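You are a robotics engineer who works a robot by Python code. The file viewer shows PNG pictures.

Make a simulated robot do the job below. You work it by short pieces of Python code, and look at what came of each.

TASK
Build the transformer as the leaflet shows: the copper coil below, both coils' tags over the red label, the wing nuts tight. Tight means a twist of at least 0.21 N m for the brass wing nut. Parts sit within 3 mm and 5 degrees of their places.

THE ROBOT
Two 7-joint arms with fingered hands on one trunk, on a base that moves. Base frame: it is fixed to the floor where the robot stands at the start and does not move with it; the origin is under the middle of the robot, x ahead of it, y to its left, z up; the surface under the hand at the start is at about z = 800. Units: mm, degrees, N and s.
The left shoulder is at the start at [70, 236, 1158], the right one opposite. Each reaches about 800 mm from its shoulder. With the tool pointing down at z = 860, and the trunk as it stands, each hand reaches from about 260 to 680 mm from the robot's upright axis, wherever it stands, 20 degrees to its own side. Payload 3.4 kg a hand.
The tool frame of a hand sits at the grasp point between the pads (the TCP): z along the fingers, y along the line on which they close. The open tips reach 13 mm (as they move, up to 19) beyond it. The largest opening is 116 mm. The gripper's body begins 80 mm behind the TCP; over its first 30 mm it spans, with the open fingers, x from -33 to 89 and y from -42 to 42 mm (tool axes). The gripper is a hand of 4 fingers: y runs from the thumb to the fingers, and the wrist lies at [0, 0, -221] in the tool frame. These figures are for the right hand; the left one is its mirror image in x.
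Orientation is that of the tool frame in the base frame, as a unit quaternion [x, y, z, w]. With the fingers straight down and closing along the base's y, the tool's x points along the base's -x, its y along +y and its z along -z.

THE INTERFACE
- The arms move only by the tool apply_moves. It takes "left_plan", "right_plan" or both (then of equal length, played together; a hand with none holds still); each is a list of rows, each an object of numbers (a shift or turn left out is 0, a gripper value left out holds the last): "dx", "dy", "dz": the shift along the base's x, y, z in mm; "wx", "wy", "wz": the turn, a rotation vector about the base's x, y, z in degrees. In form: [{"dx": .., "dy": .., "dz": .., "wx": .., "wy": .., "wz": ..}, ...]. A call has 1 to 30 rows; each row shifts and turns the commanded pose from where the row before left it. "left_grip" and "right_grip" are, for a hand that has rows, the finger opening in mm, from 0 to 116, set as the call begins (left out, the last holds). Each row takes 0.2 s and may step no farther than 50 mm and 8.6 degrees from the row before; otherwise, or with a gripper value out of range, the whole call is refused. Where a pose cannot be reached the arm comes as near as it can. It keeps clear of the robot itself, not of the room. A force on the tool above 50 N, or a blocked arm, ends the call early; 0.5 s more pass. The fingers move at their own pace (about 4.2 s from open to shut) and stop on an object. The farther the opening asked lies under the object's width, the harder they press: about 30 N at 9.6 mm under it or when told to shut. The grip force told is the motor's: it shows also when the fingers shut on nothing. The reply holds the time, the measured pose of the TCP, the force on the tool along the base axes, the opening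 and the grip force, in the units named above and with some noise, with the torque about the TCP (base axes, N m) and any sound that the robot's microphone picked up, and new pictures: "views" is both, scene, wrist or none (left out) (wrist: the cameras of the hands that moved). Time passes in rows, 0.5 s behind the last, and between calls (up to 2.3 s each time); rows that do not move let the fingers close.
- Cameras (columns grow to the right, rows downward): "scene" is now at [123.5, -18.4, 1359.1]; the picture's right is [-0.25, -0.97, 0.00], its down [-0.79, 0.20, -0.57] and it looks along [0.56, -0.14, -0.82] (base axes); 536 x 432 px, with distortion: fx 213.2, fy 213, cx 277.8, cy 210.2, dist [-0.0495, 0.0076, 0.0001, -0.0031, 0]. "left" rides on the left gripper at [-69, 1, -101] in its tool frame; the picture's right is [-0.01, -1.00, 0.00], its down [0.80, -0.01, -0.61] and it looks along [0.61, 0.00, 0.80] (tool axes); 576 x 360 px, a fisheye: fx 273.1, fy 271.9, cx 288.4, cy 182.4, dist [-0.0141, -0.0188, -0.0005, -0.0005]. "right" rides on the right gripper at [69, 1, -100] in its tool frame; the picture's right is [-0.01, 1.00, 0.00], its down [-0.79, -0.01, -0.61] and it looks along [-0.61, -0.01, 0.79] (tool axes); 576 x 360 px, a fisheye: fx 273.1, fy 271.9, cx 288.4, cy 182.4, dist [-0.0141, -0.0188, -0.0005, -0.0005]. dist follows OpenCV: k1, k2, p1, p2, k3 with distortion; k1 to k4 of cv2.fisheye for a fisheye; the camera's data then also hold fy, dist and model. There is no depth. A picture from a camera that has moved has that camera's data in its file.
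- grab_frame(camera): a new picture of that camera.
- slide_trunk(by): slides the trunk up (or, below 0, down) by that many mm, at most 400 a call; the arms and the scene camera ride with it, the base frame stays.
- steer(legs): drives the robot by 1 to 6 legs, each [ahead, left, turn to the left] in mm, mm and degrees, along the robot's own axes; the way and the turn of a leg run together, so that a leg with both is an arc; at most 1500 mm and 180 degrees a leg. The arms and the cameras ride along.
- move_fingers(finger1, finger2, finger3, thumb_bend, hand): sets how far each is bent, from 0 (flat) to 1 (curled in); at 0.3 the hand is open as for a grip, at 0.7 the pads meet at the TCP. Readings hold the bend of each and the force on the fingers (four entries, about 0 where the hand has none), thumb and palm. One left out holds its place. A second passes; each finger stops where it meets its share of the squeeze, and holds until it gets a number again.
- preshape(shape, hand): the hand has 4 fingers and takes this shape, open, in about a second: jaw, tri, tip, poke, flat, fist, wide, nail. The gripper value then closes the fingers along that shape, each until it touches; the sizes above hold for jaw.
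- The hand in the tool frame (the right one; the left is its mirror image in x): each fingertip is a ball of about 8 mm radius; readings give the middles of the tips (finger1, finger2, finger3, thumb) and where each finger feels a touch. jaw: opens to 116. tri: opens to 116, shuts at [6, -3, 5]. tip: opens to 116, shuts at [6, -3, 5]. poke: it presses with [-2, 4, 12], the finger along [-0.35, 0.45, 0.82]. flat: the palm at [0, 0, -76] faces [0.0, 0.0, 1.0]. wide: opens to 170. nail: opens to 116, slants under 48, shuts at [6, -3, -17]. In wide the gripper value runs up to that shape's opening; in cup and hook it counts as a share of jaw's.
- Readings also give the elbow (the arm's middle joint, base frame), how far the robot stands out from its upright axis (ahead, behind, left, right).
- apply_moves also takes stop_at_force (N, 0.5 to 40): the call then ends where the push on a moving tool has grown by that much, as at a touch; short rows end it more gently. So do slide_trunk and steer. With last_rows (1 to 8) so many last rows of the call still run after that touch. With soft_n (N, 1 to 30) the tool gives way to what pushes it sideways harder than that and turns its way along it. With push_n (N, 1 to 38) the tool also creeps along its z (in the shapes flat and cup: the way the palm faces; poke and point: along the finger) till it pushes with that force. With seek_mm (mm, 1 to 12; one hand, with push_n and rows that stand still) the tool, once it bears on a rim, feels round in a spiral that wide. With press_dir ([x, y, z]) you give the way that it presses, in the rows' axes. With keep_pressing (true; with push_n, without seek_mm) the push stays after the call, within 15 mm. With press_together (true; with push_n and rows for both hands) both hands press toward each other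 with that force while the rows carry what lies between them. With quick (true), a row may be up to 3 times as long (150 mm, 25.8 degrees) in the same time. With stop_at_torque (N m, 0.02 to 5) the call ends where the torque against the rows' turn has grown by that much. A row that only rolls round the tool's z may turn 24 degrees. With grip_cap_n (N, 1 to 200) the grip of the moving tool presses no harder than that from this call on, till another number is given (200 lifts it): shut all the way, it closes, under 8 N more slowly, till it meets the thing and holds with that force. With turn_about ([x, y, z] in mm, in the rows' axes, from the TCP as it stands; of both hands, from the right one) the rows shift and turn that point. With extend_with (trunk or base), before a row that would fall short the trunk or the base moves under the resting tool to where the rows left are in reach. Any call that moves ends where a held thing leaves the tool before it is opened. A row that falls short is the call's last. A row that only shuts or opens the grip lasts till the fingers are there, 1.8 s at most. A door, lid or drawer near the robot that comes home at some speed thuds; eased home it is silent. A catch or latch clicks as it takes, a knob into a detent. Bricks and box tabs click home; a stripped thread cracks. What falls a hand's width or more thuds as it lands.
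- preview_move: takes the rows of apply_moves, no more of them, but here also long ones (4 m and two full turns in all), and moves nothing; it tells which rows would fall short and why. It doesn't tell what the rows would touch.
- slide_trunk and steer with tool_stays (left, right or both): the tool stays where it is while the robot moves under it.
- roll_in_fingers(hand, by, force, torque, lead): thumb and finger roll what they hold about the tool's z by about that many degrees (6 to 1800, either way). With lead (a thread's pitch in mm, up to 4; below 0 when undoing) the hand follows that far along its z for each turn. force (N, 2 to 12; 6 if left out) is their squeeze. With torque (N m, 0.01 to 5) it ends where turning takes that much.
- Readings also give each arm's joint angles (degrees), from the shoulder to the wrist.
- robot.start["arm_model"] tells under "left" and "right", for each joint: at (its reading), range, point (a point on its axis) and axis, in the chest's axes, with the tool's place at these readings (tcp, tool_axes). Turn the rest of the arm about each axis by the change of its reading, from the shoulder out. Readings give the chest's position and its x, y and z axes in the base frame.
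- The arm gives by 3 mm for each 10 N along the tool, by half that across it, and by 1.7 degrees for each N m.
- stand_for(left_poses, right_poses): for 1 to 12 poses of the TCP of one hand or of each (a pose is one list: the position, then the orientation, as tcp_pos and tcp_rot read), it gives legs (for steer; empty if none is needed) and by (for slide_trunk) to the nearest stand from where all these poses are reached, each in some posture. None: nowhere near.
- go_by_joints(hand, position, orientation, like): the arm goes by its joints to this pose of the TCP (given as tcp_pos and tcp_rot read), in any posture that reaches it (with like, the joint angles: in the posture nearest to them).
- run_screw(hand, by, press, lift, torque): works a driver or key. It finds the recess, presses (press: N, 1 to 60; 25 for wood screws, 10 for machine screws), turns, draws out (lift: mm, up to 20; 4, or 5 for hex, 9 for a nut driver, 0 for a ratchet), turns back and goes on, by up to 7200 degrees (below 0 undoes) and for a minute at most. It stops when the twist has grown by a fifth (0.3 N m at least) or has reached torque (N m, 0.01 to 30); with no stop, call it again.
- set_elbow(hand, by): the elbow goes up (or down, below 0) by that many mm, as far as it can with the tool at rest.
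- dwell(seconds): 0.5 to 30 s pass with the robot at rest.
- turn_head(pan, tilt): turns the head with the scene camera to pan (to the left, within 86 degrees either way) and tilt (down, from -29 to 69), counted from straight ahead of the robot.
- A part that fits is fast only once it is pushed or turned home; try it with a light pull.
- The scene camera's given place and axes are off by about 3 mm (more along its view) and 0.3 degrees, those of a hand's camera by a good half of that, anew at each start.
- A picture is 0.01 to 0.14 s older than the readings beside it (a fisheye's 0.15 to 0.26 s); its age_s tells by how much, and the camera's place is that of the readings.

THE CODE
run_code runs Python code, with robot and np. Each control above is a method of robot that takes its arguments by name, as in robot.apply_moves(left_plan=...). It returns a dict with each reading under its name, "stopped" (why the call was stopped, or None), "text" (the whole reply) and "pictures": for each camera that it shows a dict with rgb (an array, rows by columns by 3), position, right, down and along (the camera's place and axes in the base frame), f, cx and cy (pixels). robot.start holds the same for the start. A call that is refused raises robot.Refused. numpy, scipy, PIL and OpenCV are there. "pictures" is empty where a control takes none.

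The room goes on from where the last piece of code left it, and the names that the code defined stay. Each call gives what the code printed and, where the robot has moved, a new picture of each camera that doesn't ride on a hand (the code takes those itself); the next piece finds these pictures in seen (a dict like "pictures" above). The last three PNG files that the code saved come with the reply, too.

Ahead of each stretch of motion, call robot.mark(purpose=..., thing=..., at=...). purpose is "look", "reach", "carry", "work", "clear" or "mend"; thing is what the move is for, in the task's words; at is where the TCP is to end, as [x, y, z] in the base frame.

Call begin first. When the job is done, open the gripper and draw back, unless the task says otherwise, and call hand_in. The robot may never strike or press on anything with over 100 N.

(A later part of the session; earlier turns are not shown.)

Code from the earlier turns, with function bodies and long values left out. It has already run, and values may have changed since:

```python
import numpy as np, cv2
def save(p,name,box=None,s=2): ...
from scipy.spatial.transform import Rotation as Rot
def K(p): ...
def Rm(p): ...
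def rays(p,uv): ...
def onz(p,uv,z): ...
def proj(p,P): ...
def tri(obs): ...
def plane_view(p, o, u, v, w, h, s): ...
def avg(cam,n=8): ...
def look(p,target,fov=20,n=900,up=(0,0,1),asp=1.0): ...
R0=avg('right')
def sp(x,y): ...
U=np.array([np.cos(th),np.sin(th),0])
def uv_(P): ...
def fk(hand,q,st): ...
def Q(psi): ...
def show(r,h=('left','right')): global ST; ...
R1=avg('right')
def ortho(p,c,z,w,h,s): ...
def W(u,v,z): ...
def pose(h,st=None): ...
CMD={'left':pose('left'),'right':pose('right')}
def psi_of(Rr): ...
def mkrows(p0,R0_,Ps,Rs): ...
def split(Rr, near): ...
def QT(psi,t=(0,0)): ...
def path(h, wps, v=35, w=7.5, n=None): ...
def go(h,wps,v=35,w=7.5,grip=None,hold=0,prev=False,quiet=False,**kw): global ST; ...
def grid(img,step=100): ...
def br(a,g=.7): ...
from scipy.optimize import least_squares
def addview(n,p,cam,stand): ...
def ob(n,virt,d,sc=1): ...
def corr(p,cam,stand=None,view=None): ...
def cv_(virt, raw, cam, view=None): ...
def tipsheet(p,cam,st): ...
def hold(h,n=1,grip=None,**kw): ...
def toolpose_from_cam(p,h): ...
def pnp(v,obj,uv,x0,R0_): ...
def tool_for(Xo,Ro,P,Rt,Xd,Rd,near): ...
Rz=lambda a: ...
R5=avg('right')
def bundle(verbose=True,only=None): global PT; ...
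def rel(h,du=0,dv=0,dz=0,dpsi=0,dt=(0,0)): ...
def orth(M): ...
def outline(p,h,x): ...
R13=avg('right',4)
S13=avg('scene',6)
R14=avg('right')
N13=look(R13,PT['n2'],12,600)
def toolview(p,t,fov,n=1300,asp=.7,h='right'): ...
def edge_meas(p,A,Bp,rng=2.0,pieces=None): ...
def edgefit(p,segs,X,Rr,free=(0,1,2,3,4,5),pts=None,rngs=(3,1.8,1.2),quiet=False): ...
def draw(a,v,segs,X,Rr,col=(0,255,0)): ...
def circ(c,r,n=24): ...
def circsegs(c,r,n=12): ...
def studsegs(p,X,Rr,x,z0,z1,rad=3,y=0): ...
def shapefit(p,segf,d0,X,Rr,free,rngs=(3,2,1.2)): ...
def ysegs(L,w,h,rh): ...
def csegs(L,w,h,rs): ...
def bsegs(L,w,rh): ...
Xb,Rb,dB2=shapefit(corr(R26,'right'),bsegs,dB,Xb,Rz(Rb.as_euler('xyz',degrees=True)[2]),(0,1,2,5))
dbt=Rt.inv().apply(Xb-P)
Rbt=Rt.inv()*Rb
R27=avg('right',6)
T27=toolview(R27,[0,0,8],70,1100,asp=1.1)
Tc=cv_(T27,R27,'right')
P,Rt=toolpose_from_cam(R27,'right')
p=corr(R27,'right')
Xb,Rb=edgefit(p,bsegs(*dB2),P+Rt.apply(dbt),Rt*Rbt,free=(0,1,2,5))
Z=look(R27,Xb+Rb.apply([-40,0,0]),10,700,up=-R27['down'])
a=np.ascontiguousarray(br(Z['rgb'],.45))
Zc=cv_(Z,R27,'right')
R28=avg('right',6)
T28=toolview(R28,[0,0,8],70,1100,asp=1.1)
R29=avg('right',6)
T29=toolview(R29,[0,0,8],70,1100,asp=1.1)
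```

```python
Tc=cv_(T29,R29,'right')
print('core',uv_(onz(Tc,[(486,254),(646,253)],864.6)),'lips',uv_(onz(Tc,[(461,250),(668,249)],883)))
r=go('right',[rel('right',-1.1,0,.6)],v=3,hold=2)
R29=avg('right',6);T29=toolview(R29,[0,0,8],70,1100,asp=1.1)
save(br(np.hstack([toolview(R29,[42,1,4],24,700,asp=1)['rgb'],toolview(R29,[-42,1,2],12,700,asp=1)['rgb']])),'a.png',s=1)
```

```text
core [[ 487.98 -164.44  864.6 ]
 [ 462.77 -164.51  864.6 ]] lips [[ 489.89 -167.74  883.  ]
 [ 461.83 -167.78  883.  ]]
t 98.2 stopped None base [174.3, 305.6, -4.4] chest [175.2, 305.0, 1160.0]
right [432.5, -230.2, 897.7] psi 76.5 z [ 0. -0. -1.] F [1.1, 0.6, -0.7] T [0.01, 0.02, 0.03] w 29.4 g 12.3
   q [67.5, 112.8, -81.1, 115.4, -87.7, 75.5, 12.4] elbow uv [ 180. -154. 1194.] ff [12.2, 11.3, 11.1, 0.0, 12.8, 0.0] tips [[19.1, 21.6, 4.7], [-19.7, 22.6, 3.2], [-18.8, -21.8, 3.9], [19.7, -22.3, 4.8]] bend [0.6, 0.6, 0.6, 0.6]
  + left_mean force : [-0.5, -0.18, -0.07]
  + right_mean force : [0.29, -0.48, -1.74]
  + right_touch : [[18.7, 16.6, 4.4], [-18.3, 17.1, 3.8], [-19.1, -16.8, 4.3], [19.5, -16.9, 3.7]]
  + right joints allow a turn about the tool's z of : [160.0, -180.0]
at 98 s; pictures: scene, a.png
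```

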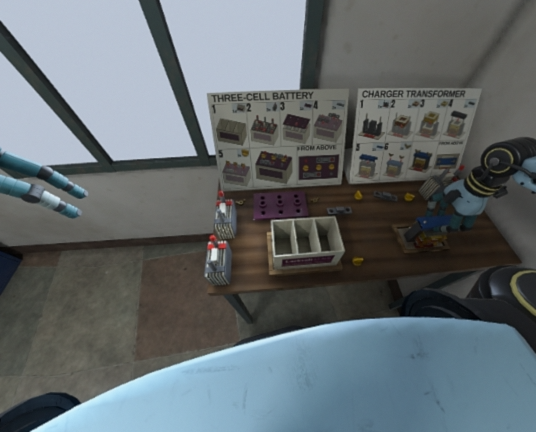

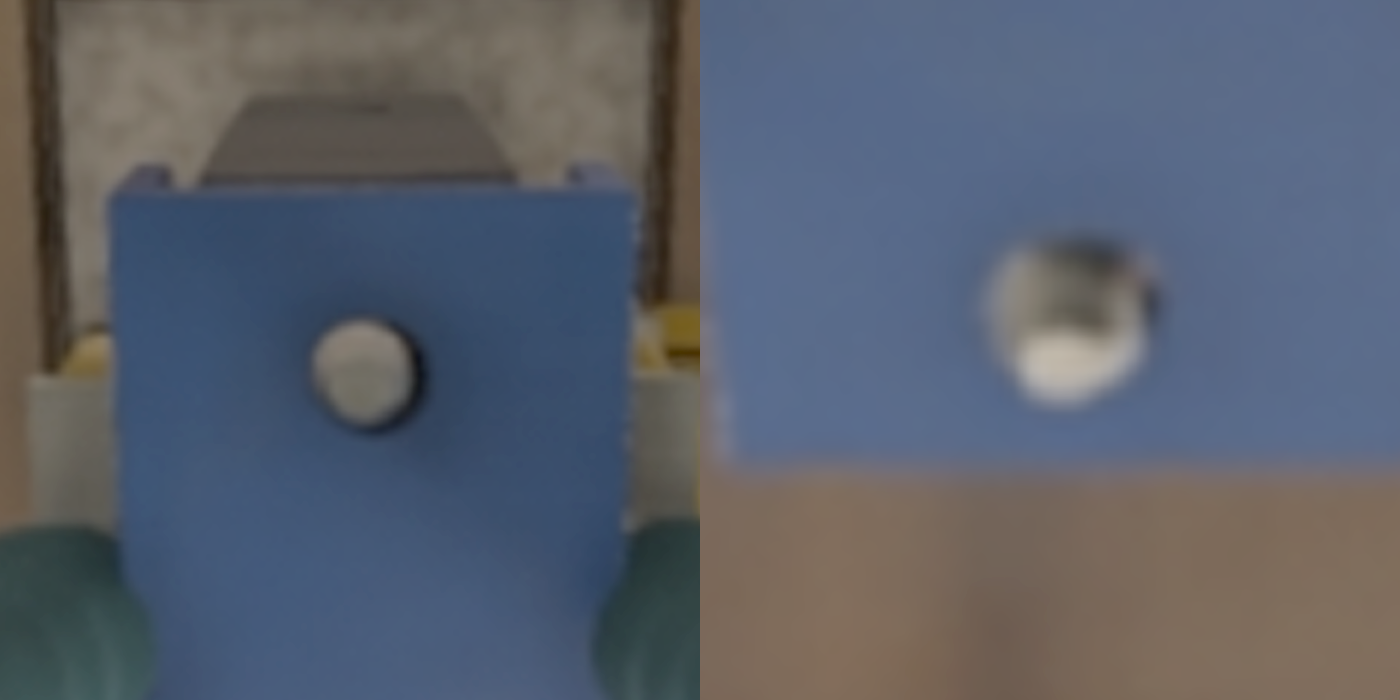

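```python
r=go('right',[rel('right',0,0,-18)],v=3,stop_at_force=8)
R30=avg('right',6);T30=toolview(R30,[0,0,8],70,1100,asp=1.1);save(br(T30['rgb']),'a.png',s=1)
```

```text
t 100.3 stopped stopped in row 8 (right hand): the force on the tool changed by as much as was asked; the commanded pose now lies on the row's line, as far along as the tool got base [174.3, 305.5, -4.4] chest [175.1, 305.3, 1159.9]
right [433.6, -229.1, 888.5] psi 76.6 z [-0.   -0.01 -1.  ] F [-0.1, 0.0, 0.4] T [-0.05, -0.05, 0.04] w 28.7 g 12.0
   q [66.4, 112.2, -82.1, 115.0, -88.4, 73.5, 12.6] elbow uv [ 180. -155. 1192.] ff [10.5, 11.0, 11.0, 0.0, 11.2, 0.1] tips [[19.4, 22.7, 5.5], [-19.7, 22.6, 3.2], [-18.8, -21.8, 3.9], [18.8, -22.3, 5.0]] bend [0.6, 0.6, 0.6, 0.6]
  + right_touch : [[18.7, 16.9, 4.5], [-19.6, 17.7, 4.1], [-18.1, -16.9, 3.9], [19.2, -17.1, 5.1]]
  + right joints allow a turn about the tool's z of : [160.0, -180.0]
  + stopped in row 8 (right hand) : the force on the tool changed by as much as was asked; the commanded pose now lies on the row's line, as far along as the tool got
at 100 s; pictures: scene, a.png
```

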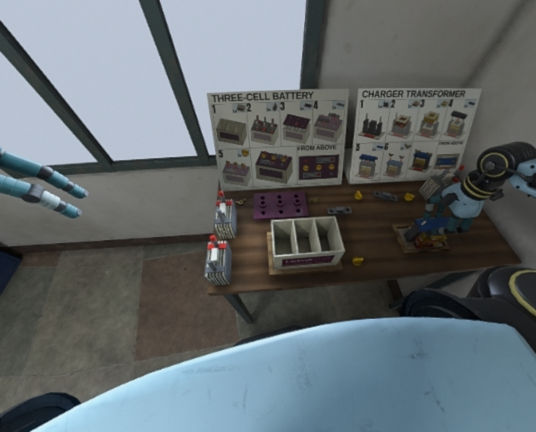

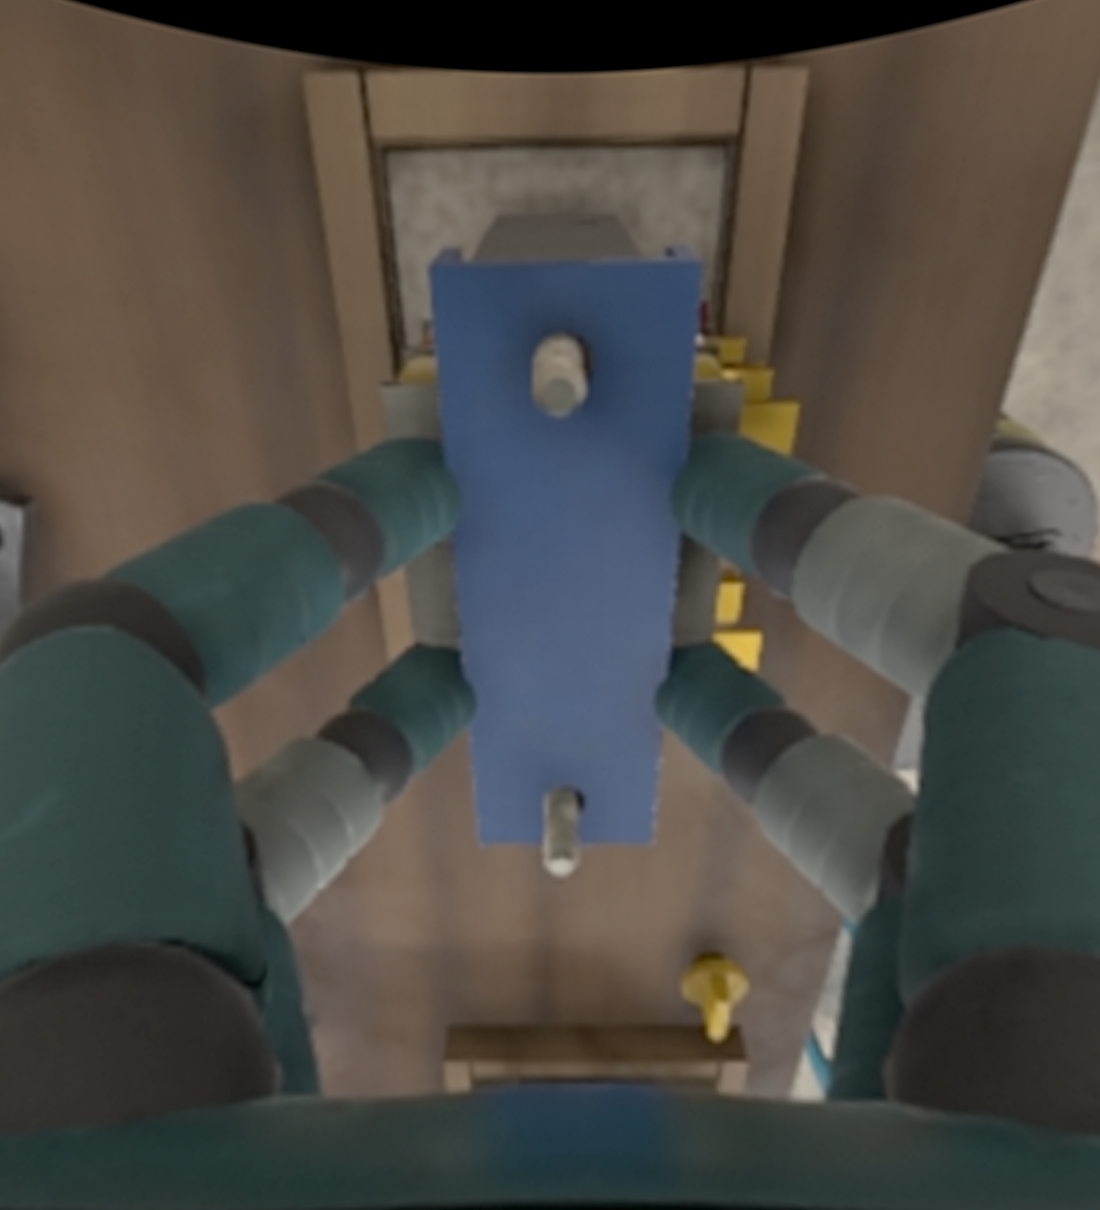

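```python
Tc=cv_(T30,R30,'right');P,Rt=toolpose_from_cam(R30,'right');p=corr(R30,'right')
Xb,Rb=edgefit(p,bsegs(*dB2)[:6],P+Rt.apply(dbt),Rt*Rbt,free=(0,1,2,5))
def height_on_axis(v,uv,xy):
    d=rays(v,uv)[0];o=v['position'];t=np.dot(np.array(xy)[:2]-o[:2],d[:2])/np.dot(d[:2],d[:2]);return o+t*d
print('stud L top',uv_(height_on_axis(Tc,(561,866),Xb+Rb.apply([39.8,0,0]))),'R',uv_(height_on_axis(Tc,(558,395),Xb+Rb.apply([-40.2,0,0]))))
Nc=cv_(N13,R13,'right','R13')
print('hub',uv_(onz(Nc,[(317,315),(248,315),(388,315),(317,251),(317,378)],809.5)))
for z in(812,815,818): q=onz(Nc,[(181,203),(458,362)],z);print(z,uv_(q).ravel(),uv_(q.mean(0)),np.linalg.norm(q[0]-q[1]))
ims=[]
for raw,uv in[(R5,(1112/2,362/2)),(R1,(578/2,390/2)),(R0,(596/2,440/2))]:
    ims.append(look(raw,raw['position']+300*rays(raw,uv)[0],7,450)['rgb'])
ims2=[look(R13,PT['n1'],7,450)['rgb'],look(R14,PT['n1'],12,450)['rgb'],look(S13,PT['n1'],6,450,up=U)['rgb']]
save(br(np.vstack([np.hstack(ims),np.hstack(ims2)])),'a.png',s=1)
```

```text
edges 25 rms 0.35 uv [ 472.95 -116.73  884.83] rpy [-0.    0.05 76.41]
stud L top [[473.47 -76.93 900.24]] R [[ 474.17 -156.92  899.08]]
hub [[634.44 184.49 809.5 ]
 [628.58 189.05 809.5 ]
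 [640.47 179.81 809.5 ]
 [639.19 190.61 809.5 ]
 [629.87 178.6  809.5 ]]
812 [630.32 203.31 812.   642.09 170.02 812.  ] [[636.2  186.66 812.  ]] 35.30572424461225
815 [629.47 201.94 815.   641.1  169.02 815.  ] [[635.29 185.48 815.  ]] 34.91900113615413
818 [628.61 200.57 818.   640.12 168.01 818.  ] [[634.37 184.29 818.  ]] 34.53227802769602
at 100 s; pictures: a.png
```

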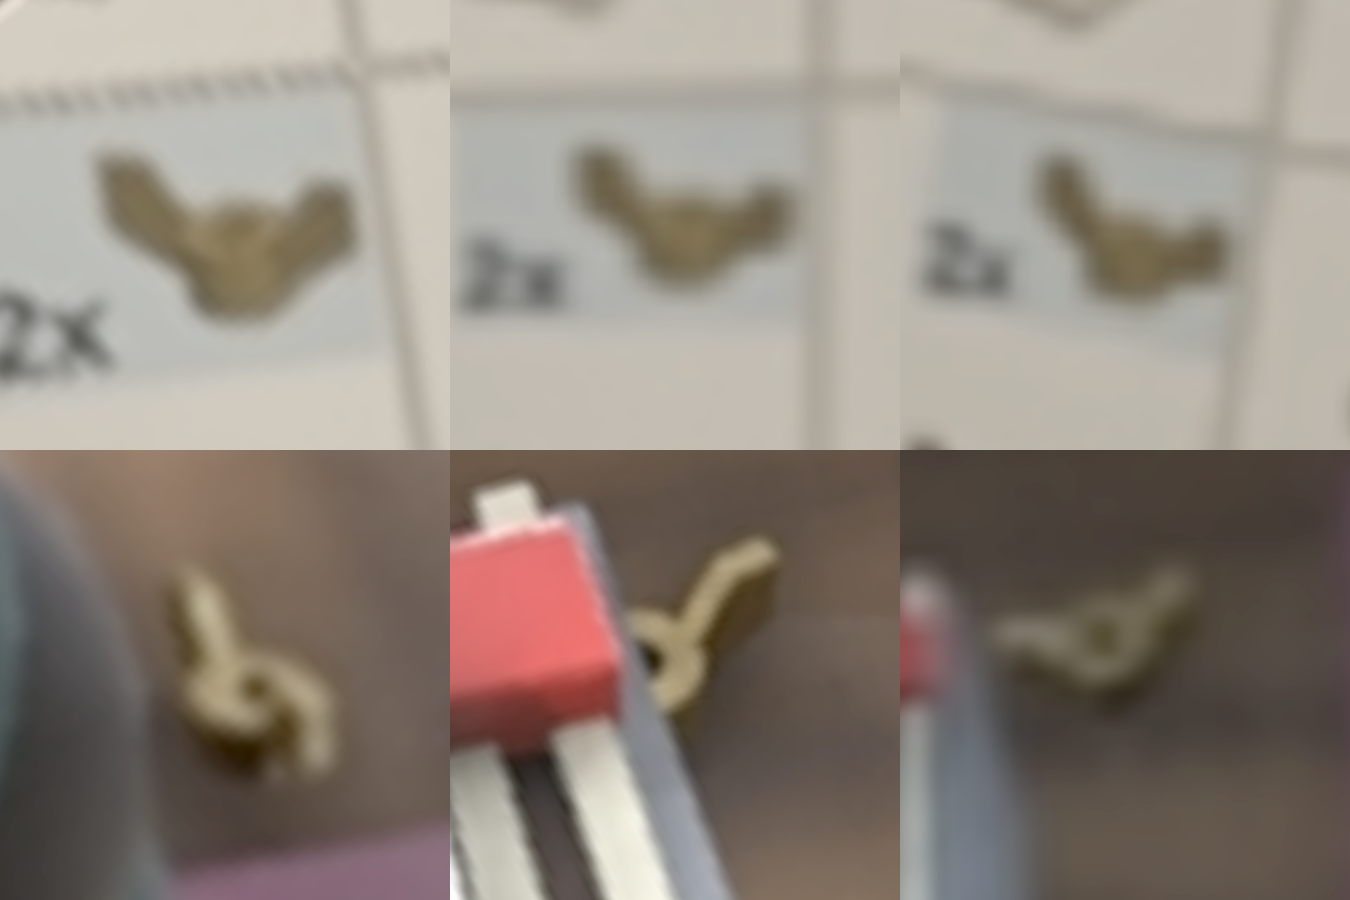

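```python
robot.mark(purpose='clear',thing='blue clamp',at=[float(x) for x in W(475,-118,925)])
r=robot.apply_moves(right_plan=[dict(dx=0)],right_grip=46);print(r['right_gripper_width'],r['right_finger forces'])
r=go('right',[rel('right',0,0,32)],v=14,quiet=True)
R31=avg('right',6);T31=toolview(R31,[0,0,38],60,900,asp=1.1);save(br(T31['rgb']),'b.png',s=1)
robot.mark(purpose='reach',thing='wing nut',at=[float(x) for x in W(634.5,184.5,818)])
r=go('right',[(W(510,-90,928),80),(W(622,150,885),93),(W(634.5,184.5,843),95.5)],v=28,grip=15,hold=1)
R32=avg('right',8);T32=toolview(R32,[0,0,30],40,1100,asp=1);save(br(T32['rgb']),'a.png',s=1)
```

```text
45.3 [0.1, 0.0, 0.0, 0.0, 0.0, 0.1]
t 106.8 stopped None base [174.3, 305.5, -4.4] chest [177.9, 304.1, 1161.6]
right [658.6, 26.1, 841.8] psi -264.2 z [ 0.  0. -1.] F [-0.3, 0.1, -0.5] T [-0.02, -0.04, -0.01] w 14.7 g 0.0
   q [67.6, 49.6, -77.0, 92.7, -104.5, 86.1, 32.0] elbow uv [ 421.  -38. 1091.] ff [0.0, 0.0, 0.1, 0.0, 0.0, 0.0] tips [[18.6, 14.9, 5.4], [-18.6, 15.6, 3.8], [-18.9, -15.5, 4.7], [18.7, -16.9, 5.3]] bend [0.65, 0.65, 0.65, 0.65]
  + right joints allow a turn about the tool's z of : [140.0, -200.0]
at 107 s; pictures: scene, b.png, a.png
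```

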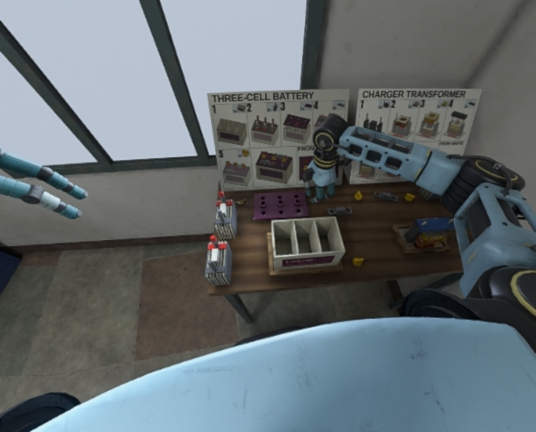

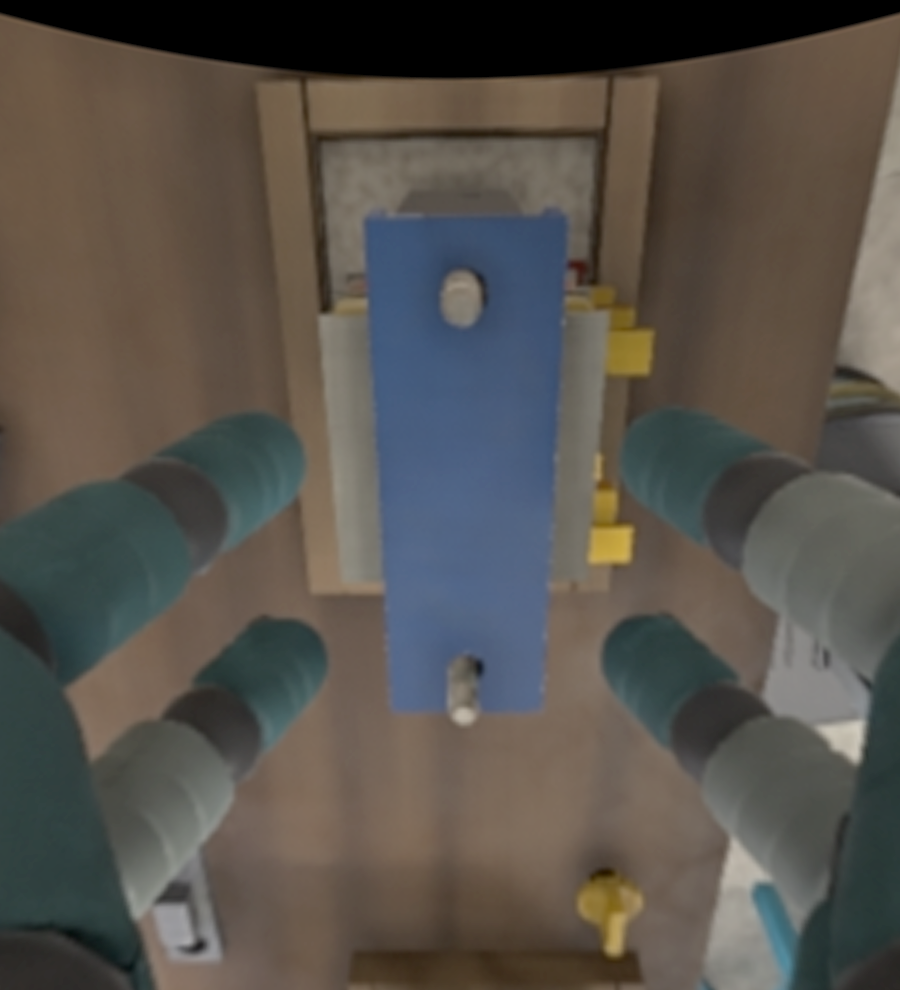

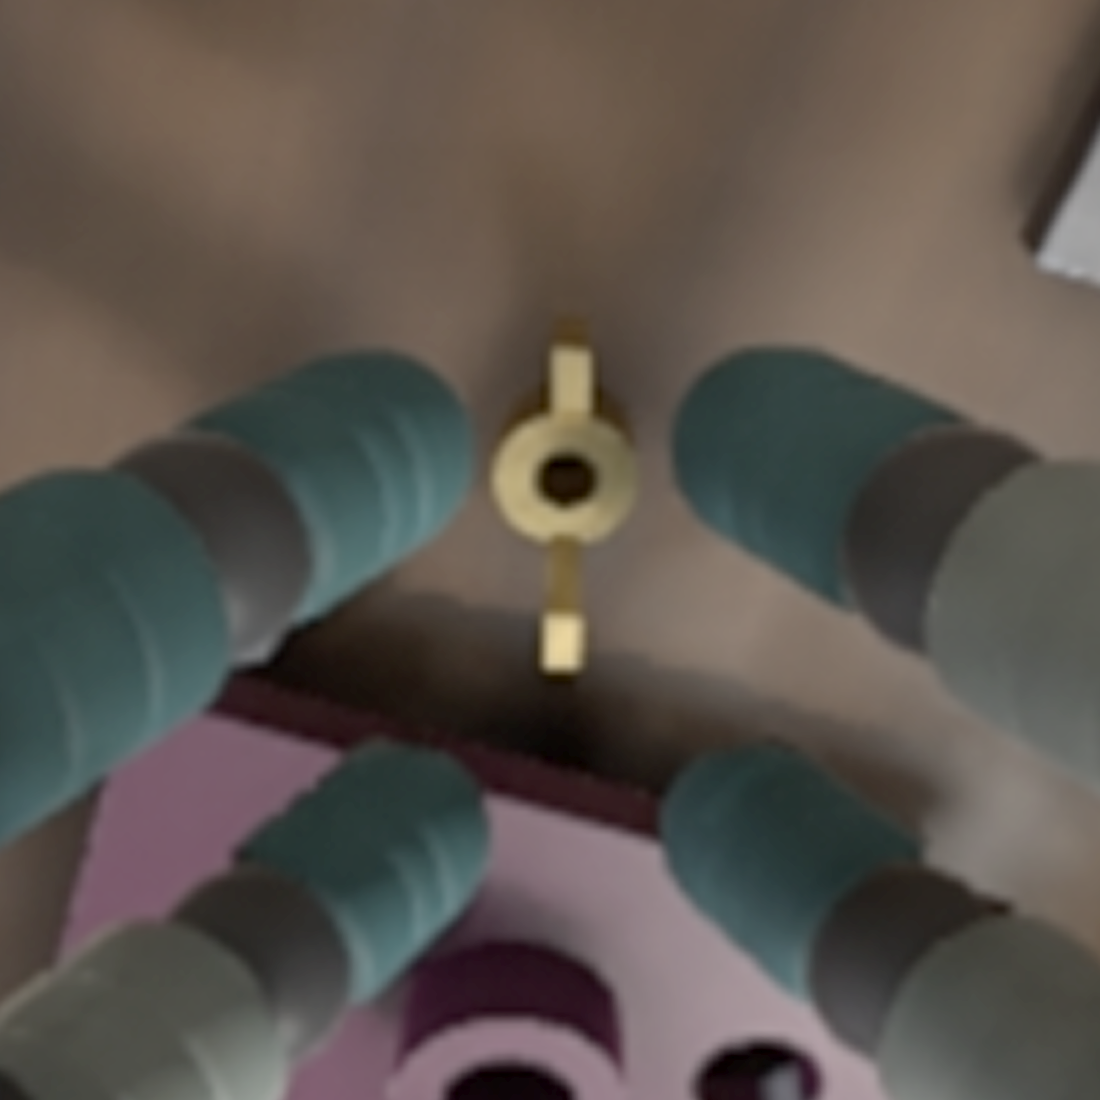

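```python
addview('R32',R32,'right',2);ob('R32',T32,dict(n2=(565,478)))
bundle(only=['n','stud'])
Tc=cv_(T32,R32,'right');P,Rt=toolpose_from_cam(R32,'right')
for zh in(807,808.5):
    c=onz(Tc,(565,478),zh)[0];ex=Rt.apply([1,0,0]);ex[2]=0
    def sym(a,b):
        f=lambda x:np.r_[(proj(Tc,c+ex*x[0]+[0,0,x[1]])-a)[0,1],(proj(Tc,c-ex*x[0]+[0,0,x[1]])-b)[0,1]]
        return least_squares(f,[15,5]).x
    print(zh,uv_(c),'tool',Rt.inv().apply(c-P),'ridge',sym((571,347),(563,612)),'tip',sym((571,315),(561,671)),'hubdia',np.linalg.norm(np.diff(onz(Tc,[(493,478),(637,478)],zh),axis=0)),'wing t',np.linalg.norm(np.diff(onz(Tc,[(542,640),(584,640)],zh+5),axis=0)))
    print(' hub bottom',height_on_axis(Tc,(571,378),c+ex*7.5)[2])
print('lid',uv_(onz(Tc,[(200,710),(650,834)],817.5)), uv_(onz(Tc,[(240,678),(660,795)],810)))
print(uv_([P,pose('right')[0],CMD['right'][0]]))
```

```text
rms px 0.38 [('R0', 'yA', 1.4), ('L1', 'yA', 1.1), ('L0', 'lFo', 1.3), ('L1', 'cBL', 1.2)]
left [ 1.68 -2.32 -1.34  0.03  0.01  0.01]
right [-1.42  2.05  1.07 -0.39 -0.04 -0.02]
scene [ 0.76  2.09 -6.11 -0.27  0.23 -0.22]
vR13 [ 0.22 -1.19 -0.31  0.05 -0.02  0.04]
vR14 [-0.56  0.07 -0.05  0.02  0.03  0.03]
vR32 [-0.86  1.15  0.2  -0.03 -0.02 -0.  ]
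n1 [723.94 259.16 809.57] [640.48 425.48 809.57]
n2 [659.66  25.72 809.18] [634.16 183.43 809.18]
studL [ 442.61 -187.95  899.58] [474.8  -76.12 899.58]
studR [ 423.56 -265.75  898.44] [ 475.   -156.22  898.44]
807 [[633.38 182.74 807.  ]] tool [ 1.51 -0.03 35.62] ridge [14.49  1.73] tip [19.09  5.79] hubdia 14.344098450036233 wing t 4.27138898446106
 hub bottom 799.1572709801851
808.5 [[633.62 182.06 808.5 ]] tool [ 2.22 -0.04 34.12] ridge [14.33  1.71] tip [18.88  5.73] hubdia 14.18565703424059 wing t 4.222404701164981
 hub bottom 800.9495613856177
lid [[661.02 214.39 817.5 ]
 [612.9  214.07 817.5 ]] [[658.3  214.6  810.  ]
 [611.26 214.22 810.  ]]
[[632.74 183.99 842.62]
 [633.04 183.55 841.8 ]
 [634.5  184.5  843.  ]]
at 107 s; pictures: none, as the robot has not moved
```

```python
zh=807.8;c=onz(Tc,(565,478),zh)[0];rw,zw=sym((571,347),(561,671));print('outer top',rw,zw)
print('end face bottom',height_on_axis(Tc,(571,315),c+ex*rw)[2]-zh,'flat starts at r',np.linalg.norm((onz(Tc,(563,612),zh+zw)[0]-c)[:2]))
q=onz(Tc,[(571.5,350),(561.5,668)],zh+zw);print('wing dir',np.degrees(np.arctan2(*(q[1]-q[0])[[1,0]])),psi_of(Rt)+360,'tool',Rt.inv().apply(c-P))
a=np.ascontiguousarray(br(T32['rgb']))
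for t in [(19,15.4,5),(-19,15.4,5),(-19,-15.4,5),(19,-15.4,5)]:
    X=P+Rt.apply(t);cc=proj(Tc,X)[0];cv2.circle(a,(int(cc[0]),int(cc[1])),int(Tc['f']*8/np.dot(X-Tc['position'],Tc['along'])),(0,255,0),1)
save(a,'a.png',s=1)
```

```text
outer top 17.058805254329968 8.713299425822514
end face bottom 0.3971101744085672 flat starts at r 10.244696257567039
wing dir 93.94093427083945 95.88583682826493 tool [ 1.89 -0.03 34.82]
at 107 s; pictures: a.png
```

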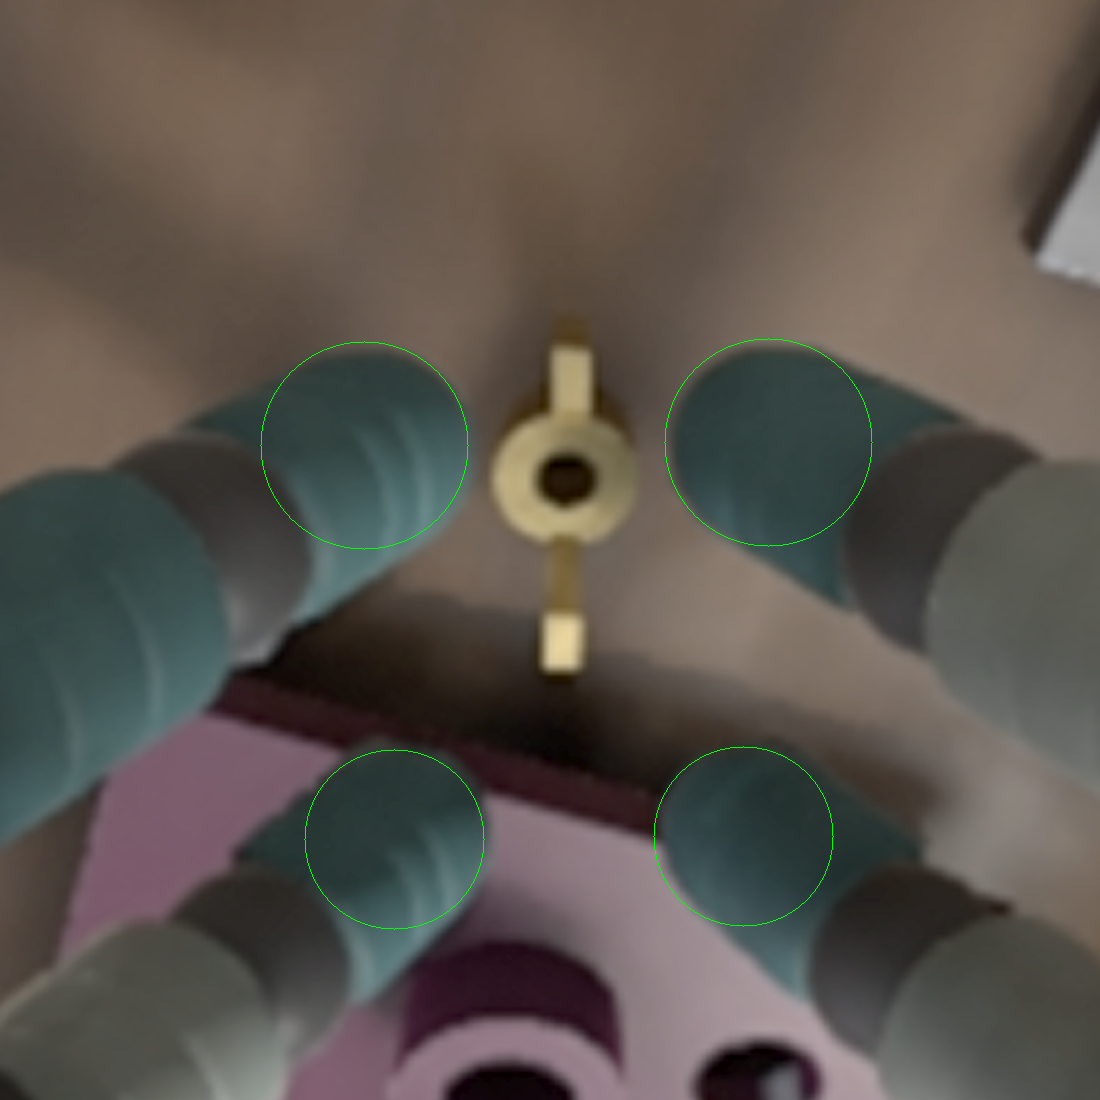

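```python
sh=Rt.apply([1.7,0,0]);p0=CMD['right'][0]
r=go('right',[(p0+sh+[0,0,-10],94),(p0+sh+[0,0,-25],94)],v=9,quiet=True);print(r['right_tcp_pos'],r['right_force'],r['right_finger forces'])
R33=avg('right',6)
def nutsegs(near=True):
    s=circsegs((0,0,0),7.15,16);s=[x for i,x in enumerate(s) if i not in(0,15,7,8)]
    s+=circsegs((0,0,0),3.0,8)
    for a in(1,-1): s+=[((a*17.1,-2,8.7),(a*17.1,2,8.7))]+[((a*10.5,b*2.12,8.7),(a*16.8,b*2.12,8.7)) for b in(1,-1)]
    return s
P,Rt=toolpose_from_cam(R33,'right');Xn,Rn=edgefit(corr(R33,'right'),nutsegs(),P+Rt.apply([0,0,9.6]),Rz(94),free=(0,1,2,5));dn=Rt.inv().apply(Xn-P);print('in tool',dn)
T33=toolview(R33,[0,0,8],32,900,asp=1);a=np.ascontiguousarray(br(T33['rgb']));draw(a,cv_(T33,R33,'right'),nutsegs(),Xn,Rn);save(a,'a.png',s=1)
```

```text
[657.9, 24.9, 816.1] [0.6, 0.1, 0.0] [0.0, 0.0, 0.0, 0.0, 0.0, 0.0]
edges 24 rms 0.34 uv [634.06 183.74 808.35] rpy [ 0.   0.  94.1]
in tool [-0.07  0.15  8.57]
at 108 s; pictures: scene, a.png
```

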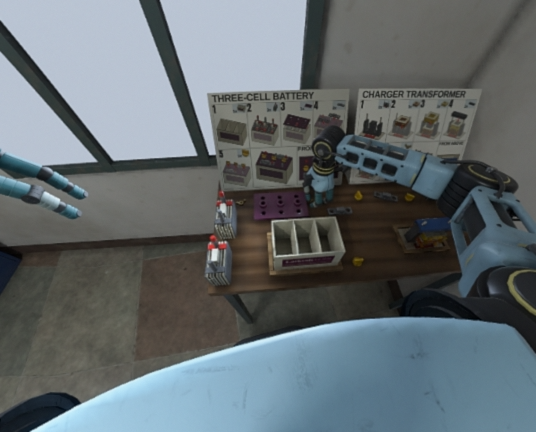

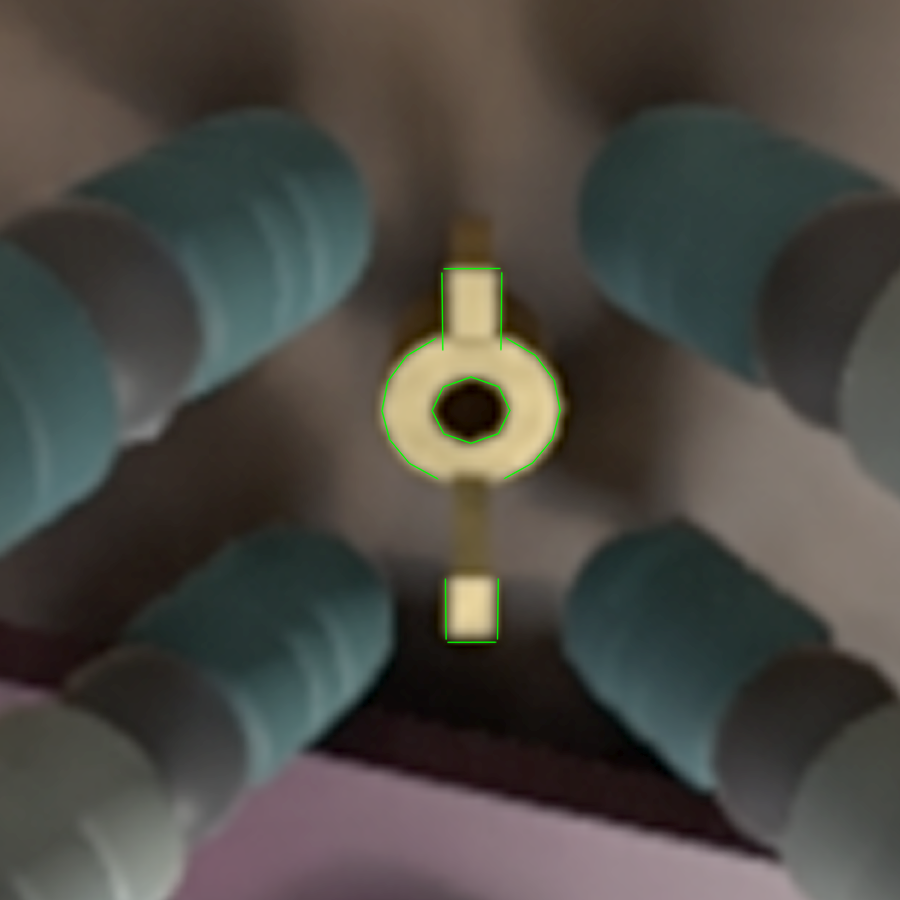

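```python
r=hold('right',1,grip=0,grip_cap_n=14)
def nutview(free=(0,1,2,3,4,5),d0=None,name='a.png',fov=32):
    raw=avg('right',6);P,Rt=toolpose_from_cam(raw,'right')
    Xn,Rn=edgefit(corr(raw,'right'),nutsegs(),P+Rt.apply(dn if d0 is None else d0),Rt*Rot.from_quat([0,1,0,0]),free=free);print('in tool',Rt.inv().apply(Xn-P),'axis',Rn.apply([0,0,1]).round(3))
    T=toolview(raw,[0,0,8],fov,900,asp=1);a=np.ascontiguousarray(br(T['rgb']));b=a.copy();draw(a,cv_(T,raw,'right'),nutsegs(),Xn,Rn);save(np.hstack([b,a]),name,s=1)
    return raw,T,Xn,Rn
R34,T34,Xn,Rn=nutview()
```

```text
t 109.4 stopped None base [174.3, 305.5, -4.4] chest [177.9, 304.1, 1161.6]
right [657.8, 25.1, 816.0] psi -265.5 z [-0.  0. -1.] F [-0.4, -0.2, -0.5] T [0.02, -0.01, -0.01] w 0.1 g 9.5
   q [65.3, 48.6, -78.0, 90.5, -106.2, 83.2, 32.7] elbow uv [ 423.  -38. 1084.] ff [12.0, 9.8, 9.7, 0.0, 11.8, 0.0] tips [[19.1, 6.4, 4.9], [-19.5, 6.6, 3.7], [-18.7, -4.9, 4.0], [18.9, -5.9, 3.7]] bend [0.7, 0.71, 0.71, 0.71]
  + left_mean force : [0.17, 0.19, 0.12]
  + right_mean force : [-0.02, 0.18, 0.1]
  + right_touch : [[17.2, 1.5, 4.0], [-15.5, 2.4, 3.6], [-15.5, -1.3, 4.6], [17.2, -1.9, 3.4]]
  + right joints allow a turn about the tool's z of : [140.0, -200.0]
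edges 23 rms 0.11 uv [633.25 182.37 811.21] rpy [-0.5  -0.29 97.11]
in tool [1.33 1.29 5.54] axis [-0.01 -0.01  1.  ]
at 109 s; pictures: scene, a.png
```

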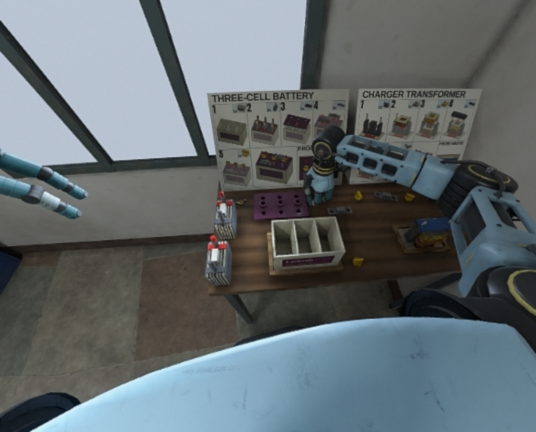

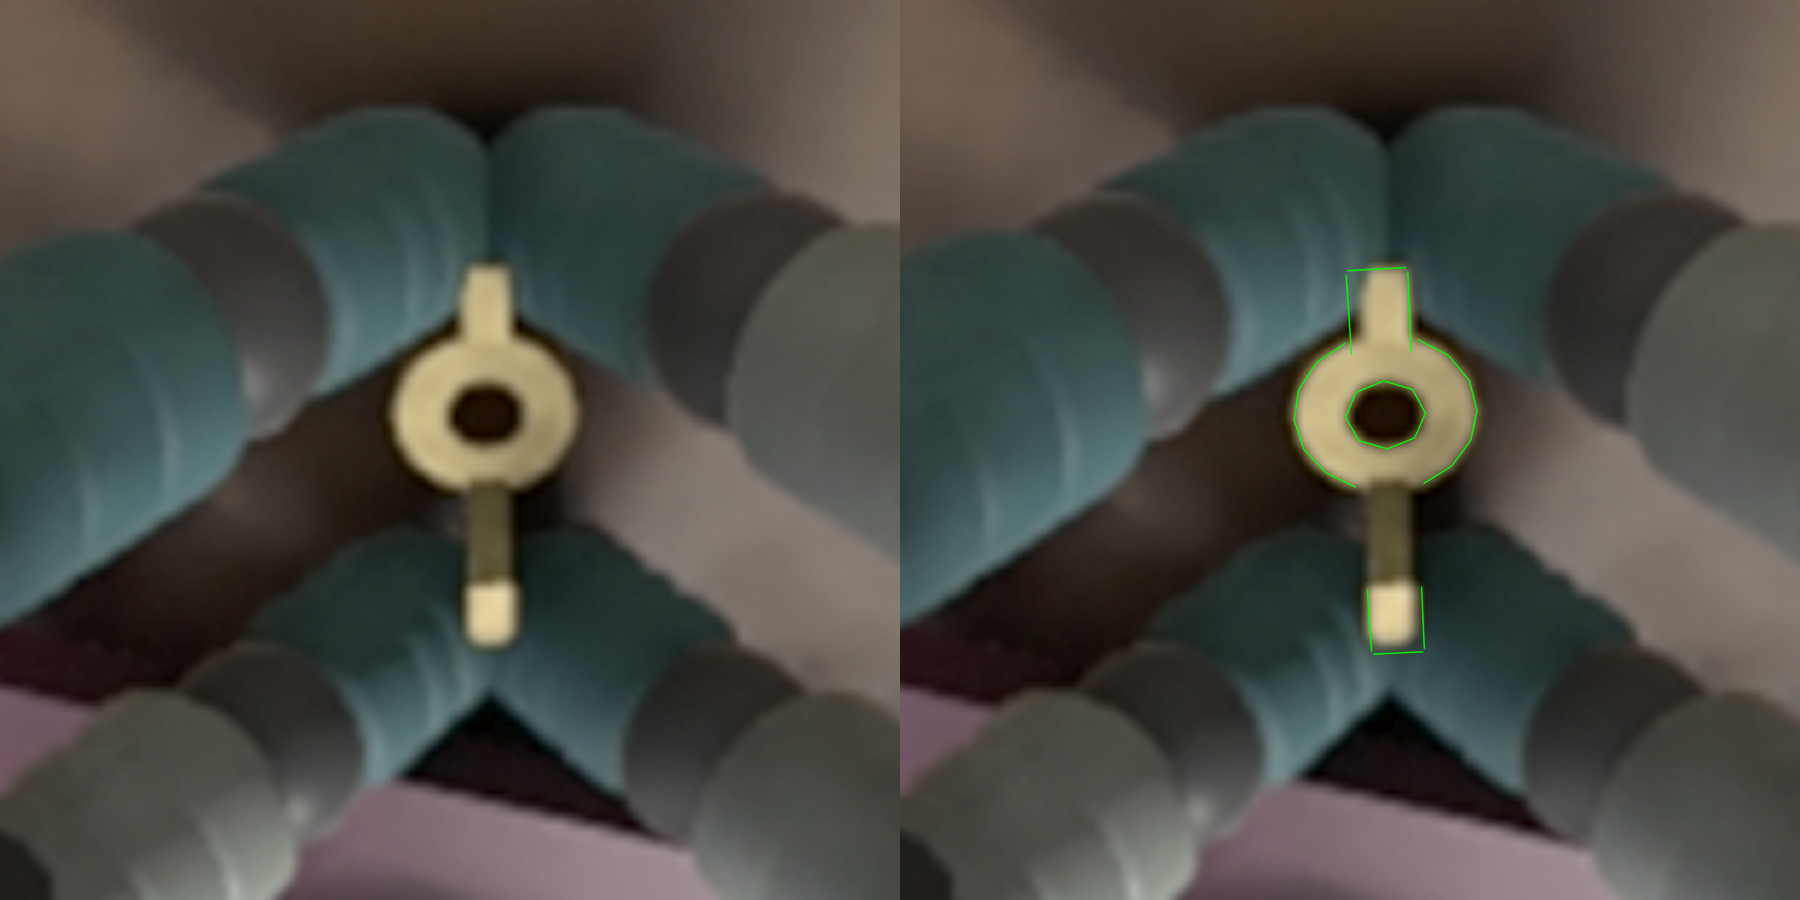

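```python
Tc=cv_(T34,R34,'right');P,Rt=toolpose_from_cam(R34,'right')
dn=Rt.inv().apply(onz(Tc,(485,412),P[2]-8.5)[0]-P);print(dn,Rt.inv().apply(onz(Tc,[(487,295),(491,612)],P[2]+.2)-P))
# studs in the clamp's frame
for raw,T,uvs,d0 in[(R30,T30,[(561,866),(558,395)],dbt),(R31,T31,[(463,713),(461,305)],dbt+[0,0,32])]:
    Pq,Rq=toolpose_from_cam(raw,'right');Xq,Rbq=edgefit(corr(raw,'right'),bsegs(*dB2)[:6],Pq+Rq.apply(d0),Rz(76.4),free=(0,1,2,5),rngs=(5,2,1.2))
    print(Rbq.inv().apply(onz(cv_(T,raw,'right'),uvs,Xq[2]+15)-Xq))
SR=W(474.9,-156.6,899.5);SL=W(474.7,-76.6,899.5)
def over(S,psi,gap): return S+[0,0,gap+7.8]-Q(psi).apply(dn)
robot.mark(purpose='carry',thing='wing nut',at=[float(x) for x in over(SR,250,0)])
wps=[rel('right',0,-1,22),(W(600,110,905),125),(over(SR,250,0)+W(10,25,24),235),(over(SR,250,8),250)]
go('right',wps,prev=True)
r=go('right',wps,v=24,w=8,hold=1)
R35=avg('right',8);T35=toolview(R35,[15,0,25],70,1200,asp=1);save(br(T35['rgb']),'a.png',s=1)
```

```text
[-0.22  1.33  8.5 ] [[ 14.92   1.32  -0.23]
 [-14.     1.69  -0.17]]
edges 25 rms 0.34 uv [ 473.02 -116.41  884.79] rpy [ 0.    0.   76.39]
[[ 40.35  -0.73  15.  ]
 [-40.43  -1.    15.  ]]
edges 20 rms 0.38 uv [ 473.77 -115.02  886.  ] rpy [ 0.    0.   76.54]
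[[ 39.67  -0.8   15.  ]
 [-41.17  -0.79  15.  ]]
23 every row is in reach
right fingertips at the last pose, as now bent (base frame): [[433.0, -251.0, 918.0], [420.0, -286.0, 919.0], [409.0, -282.0, 919.0], [421.0, -246.0, 919.0]]
t 115.4 stopped None base [174.3, 305.5, -4.4] chest [176.6, 303.3, 1160.7]
right [421.3, -264.7, 924.9] psi -109.8 z [-0.01 -0.   -1.  ] F [-0.2, 0.0, 0.0] T [0.03, 0.02, 0.02] w 0.1 g 10.0
   q [69.7, 114.6, -79.1, 109.5, -84.9, 80.2, -169.0] elbow uv [ 168. -150. 1197.] ff [10.2, 8.1, 8.2, 0.0, 10.1, 0.0] tips [[19.1, 6.4, 4.9], [-19.5, 6.6, 3.7], [-18.7, -4.9, 4.0], [18.9, -5.9, 3.7]] bend [0.71, 0.71, 0.71, 0.7]
  + right_touch : [[16.7, 1.1, 4.3], [-16.1, 2.6, 4.5], [-16.4, -1.7, 4.0], [17.1, -1.1, 4.2]]
  + right joints allow a turn about the tool's z of : [340.0, 0.0]
at 115 s; pictures: scene, a.png
```

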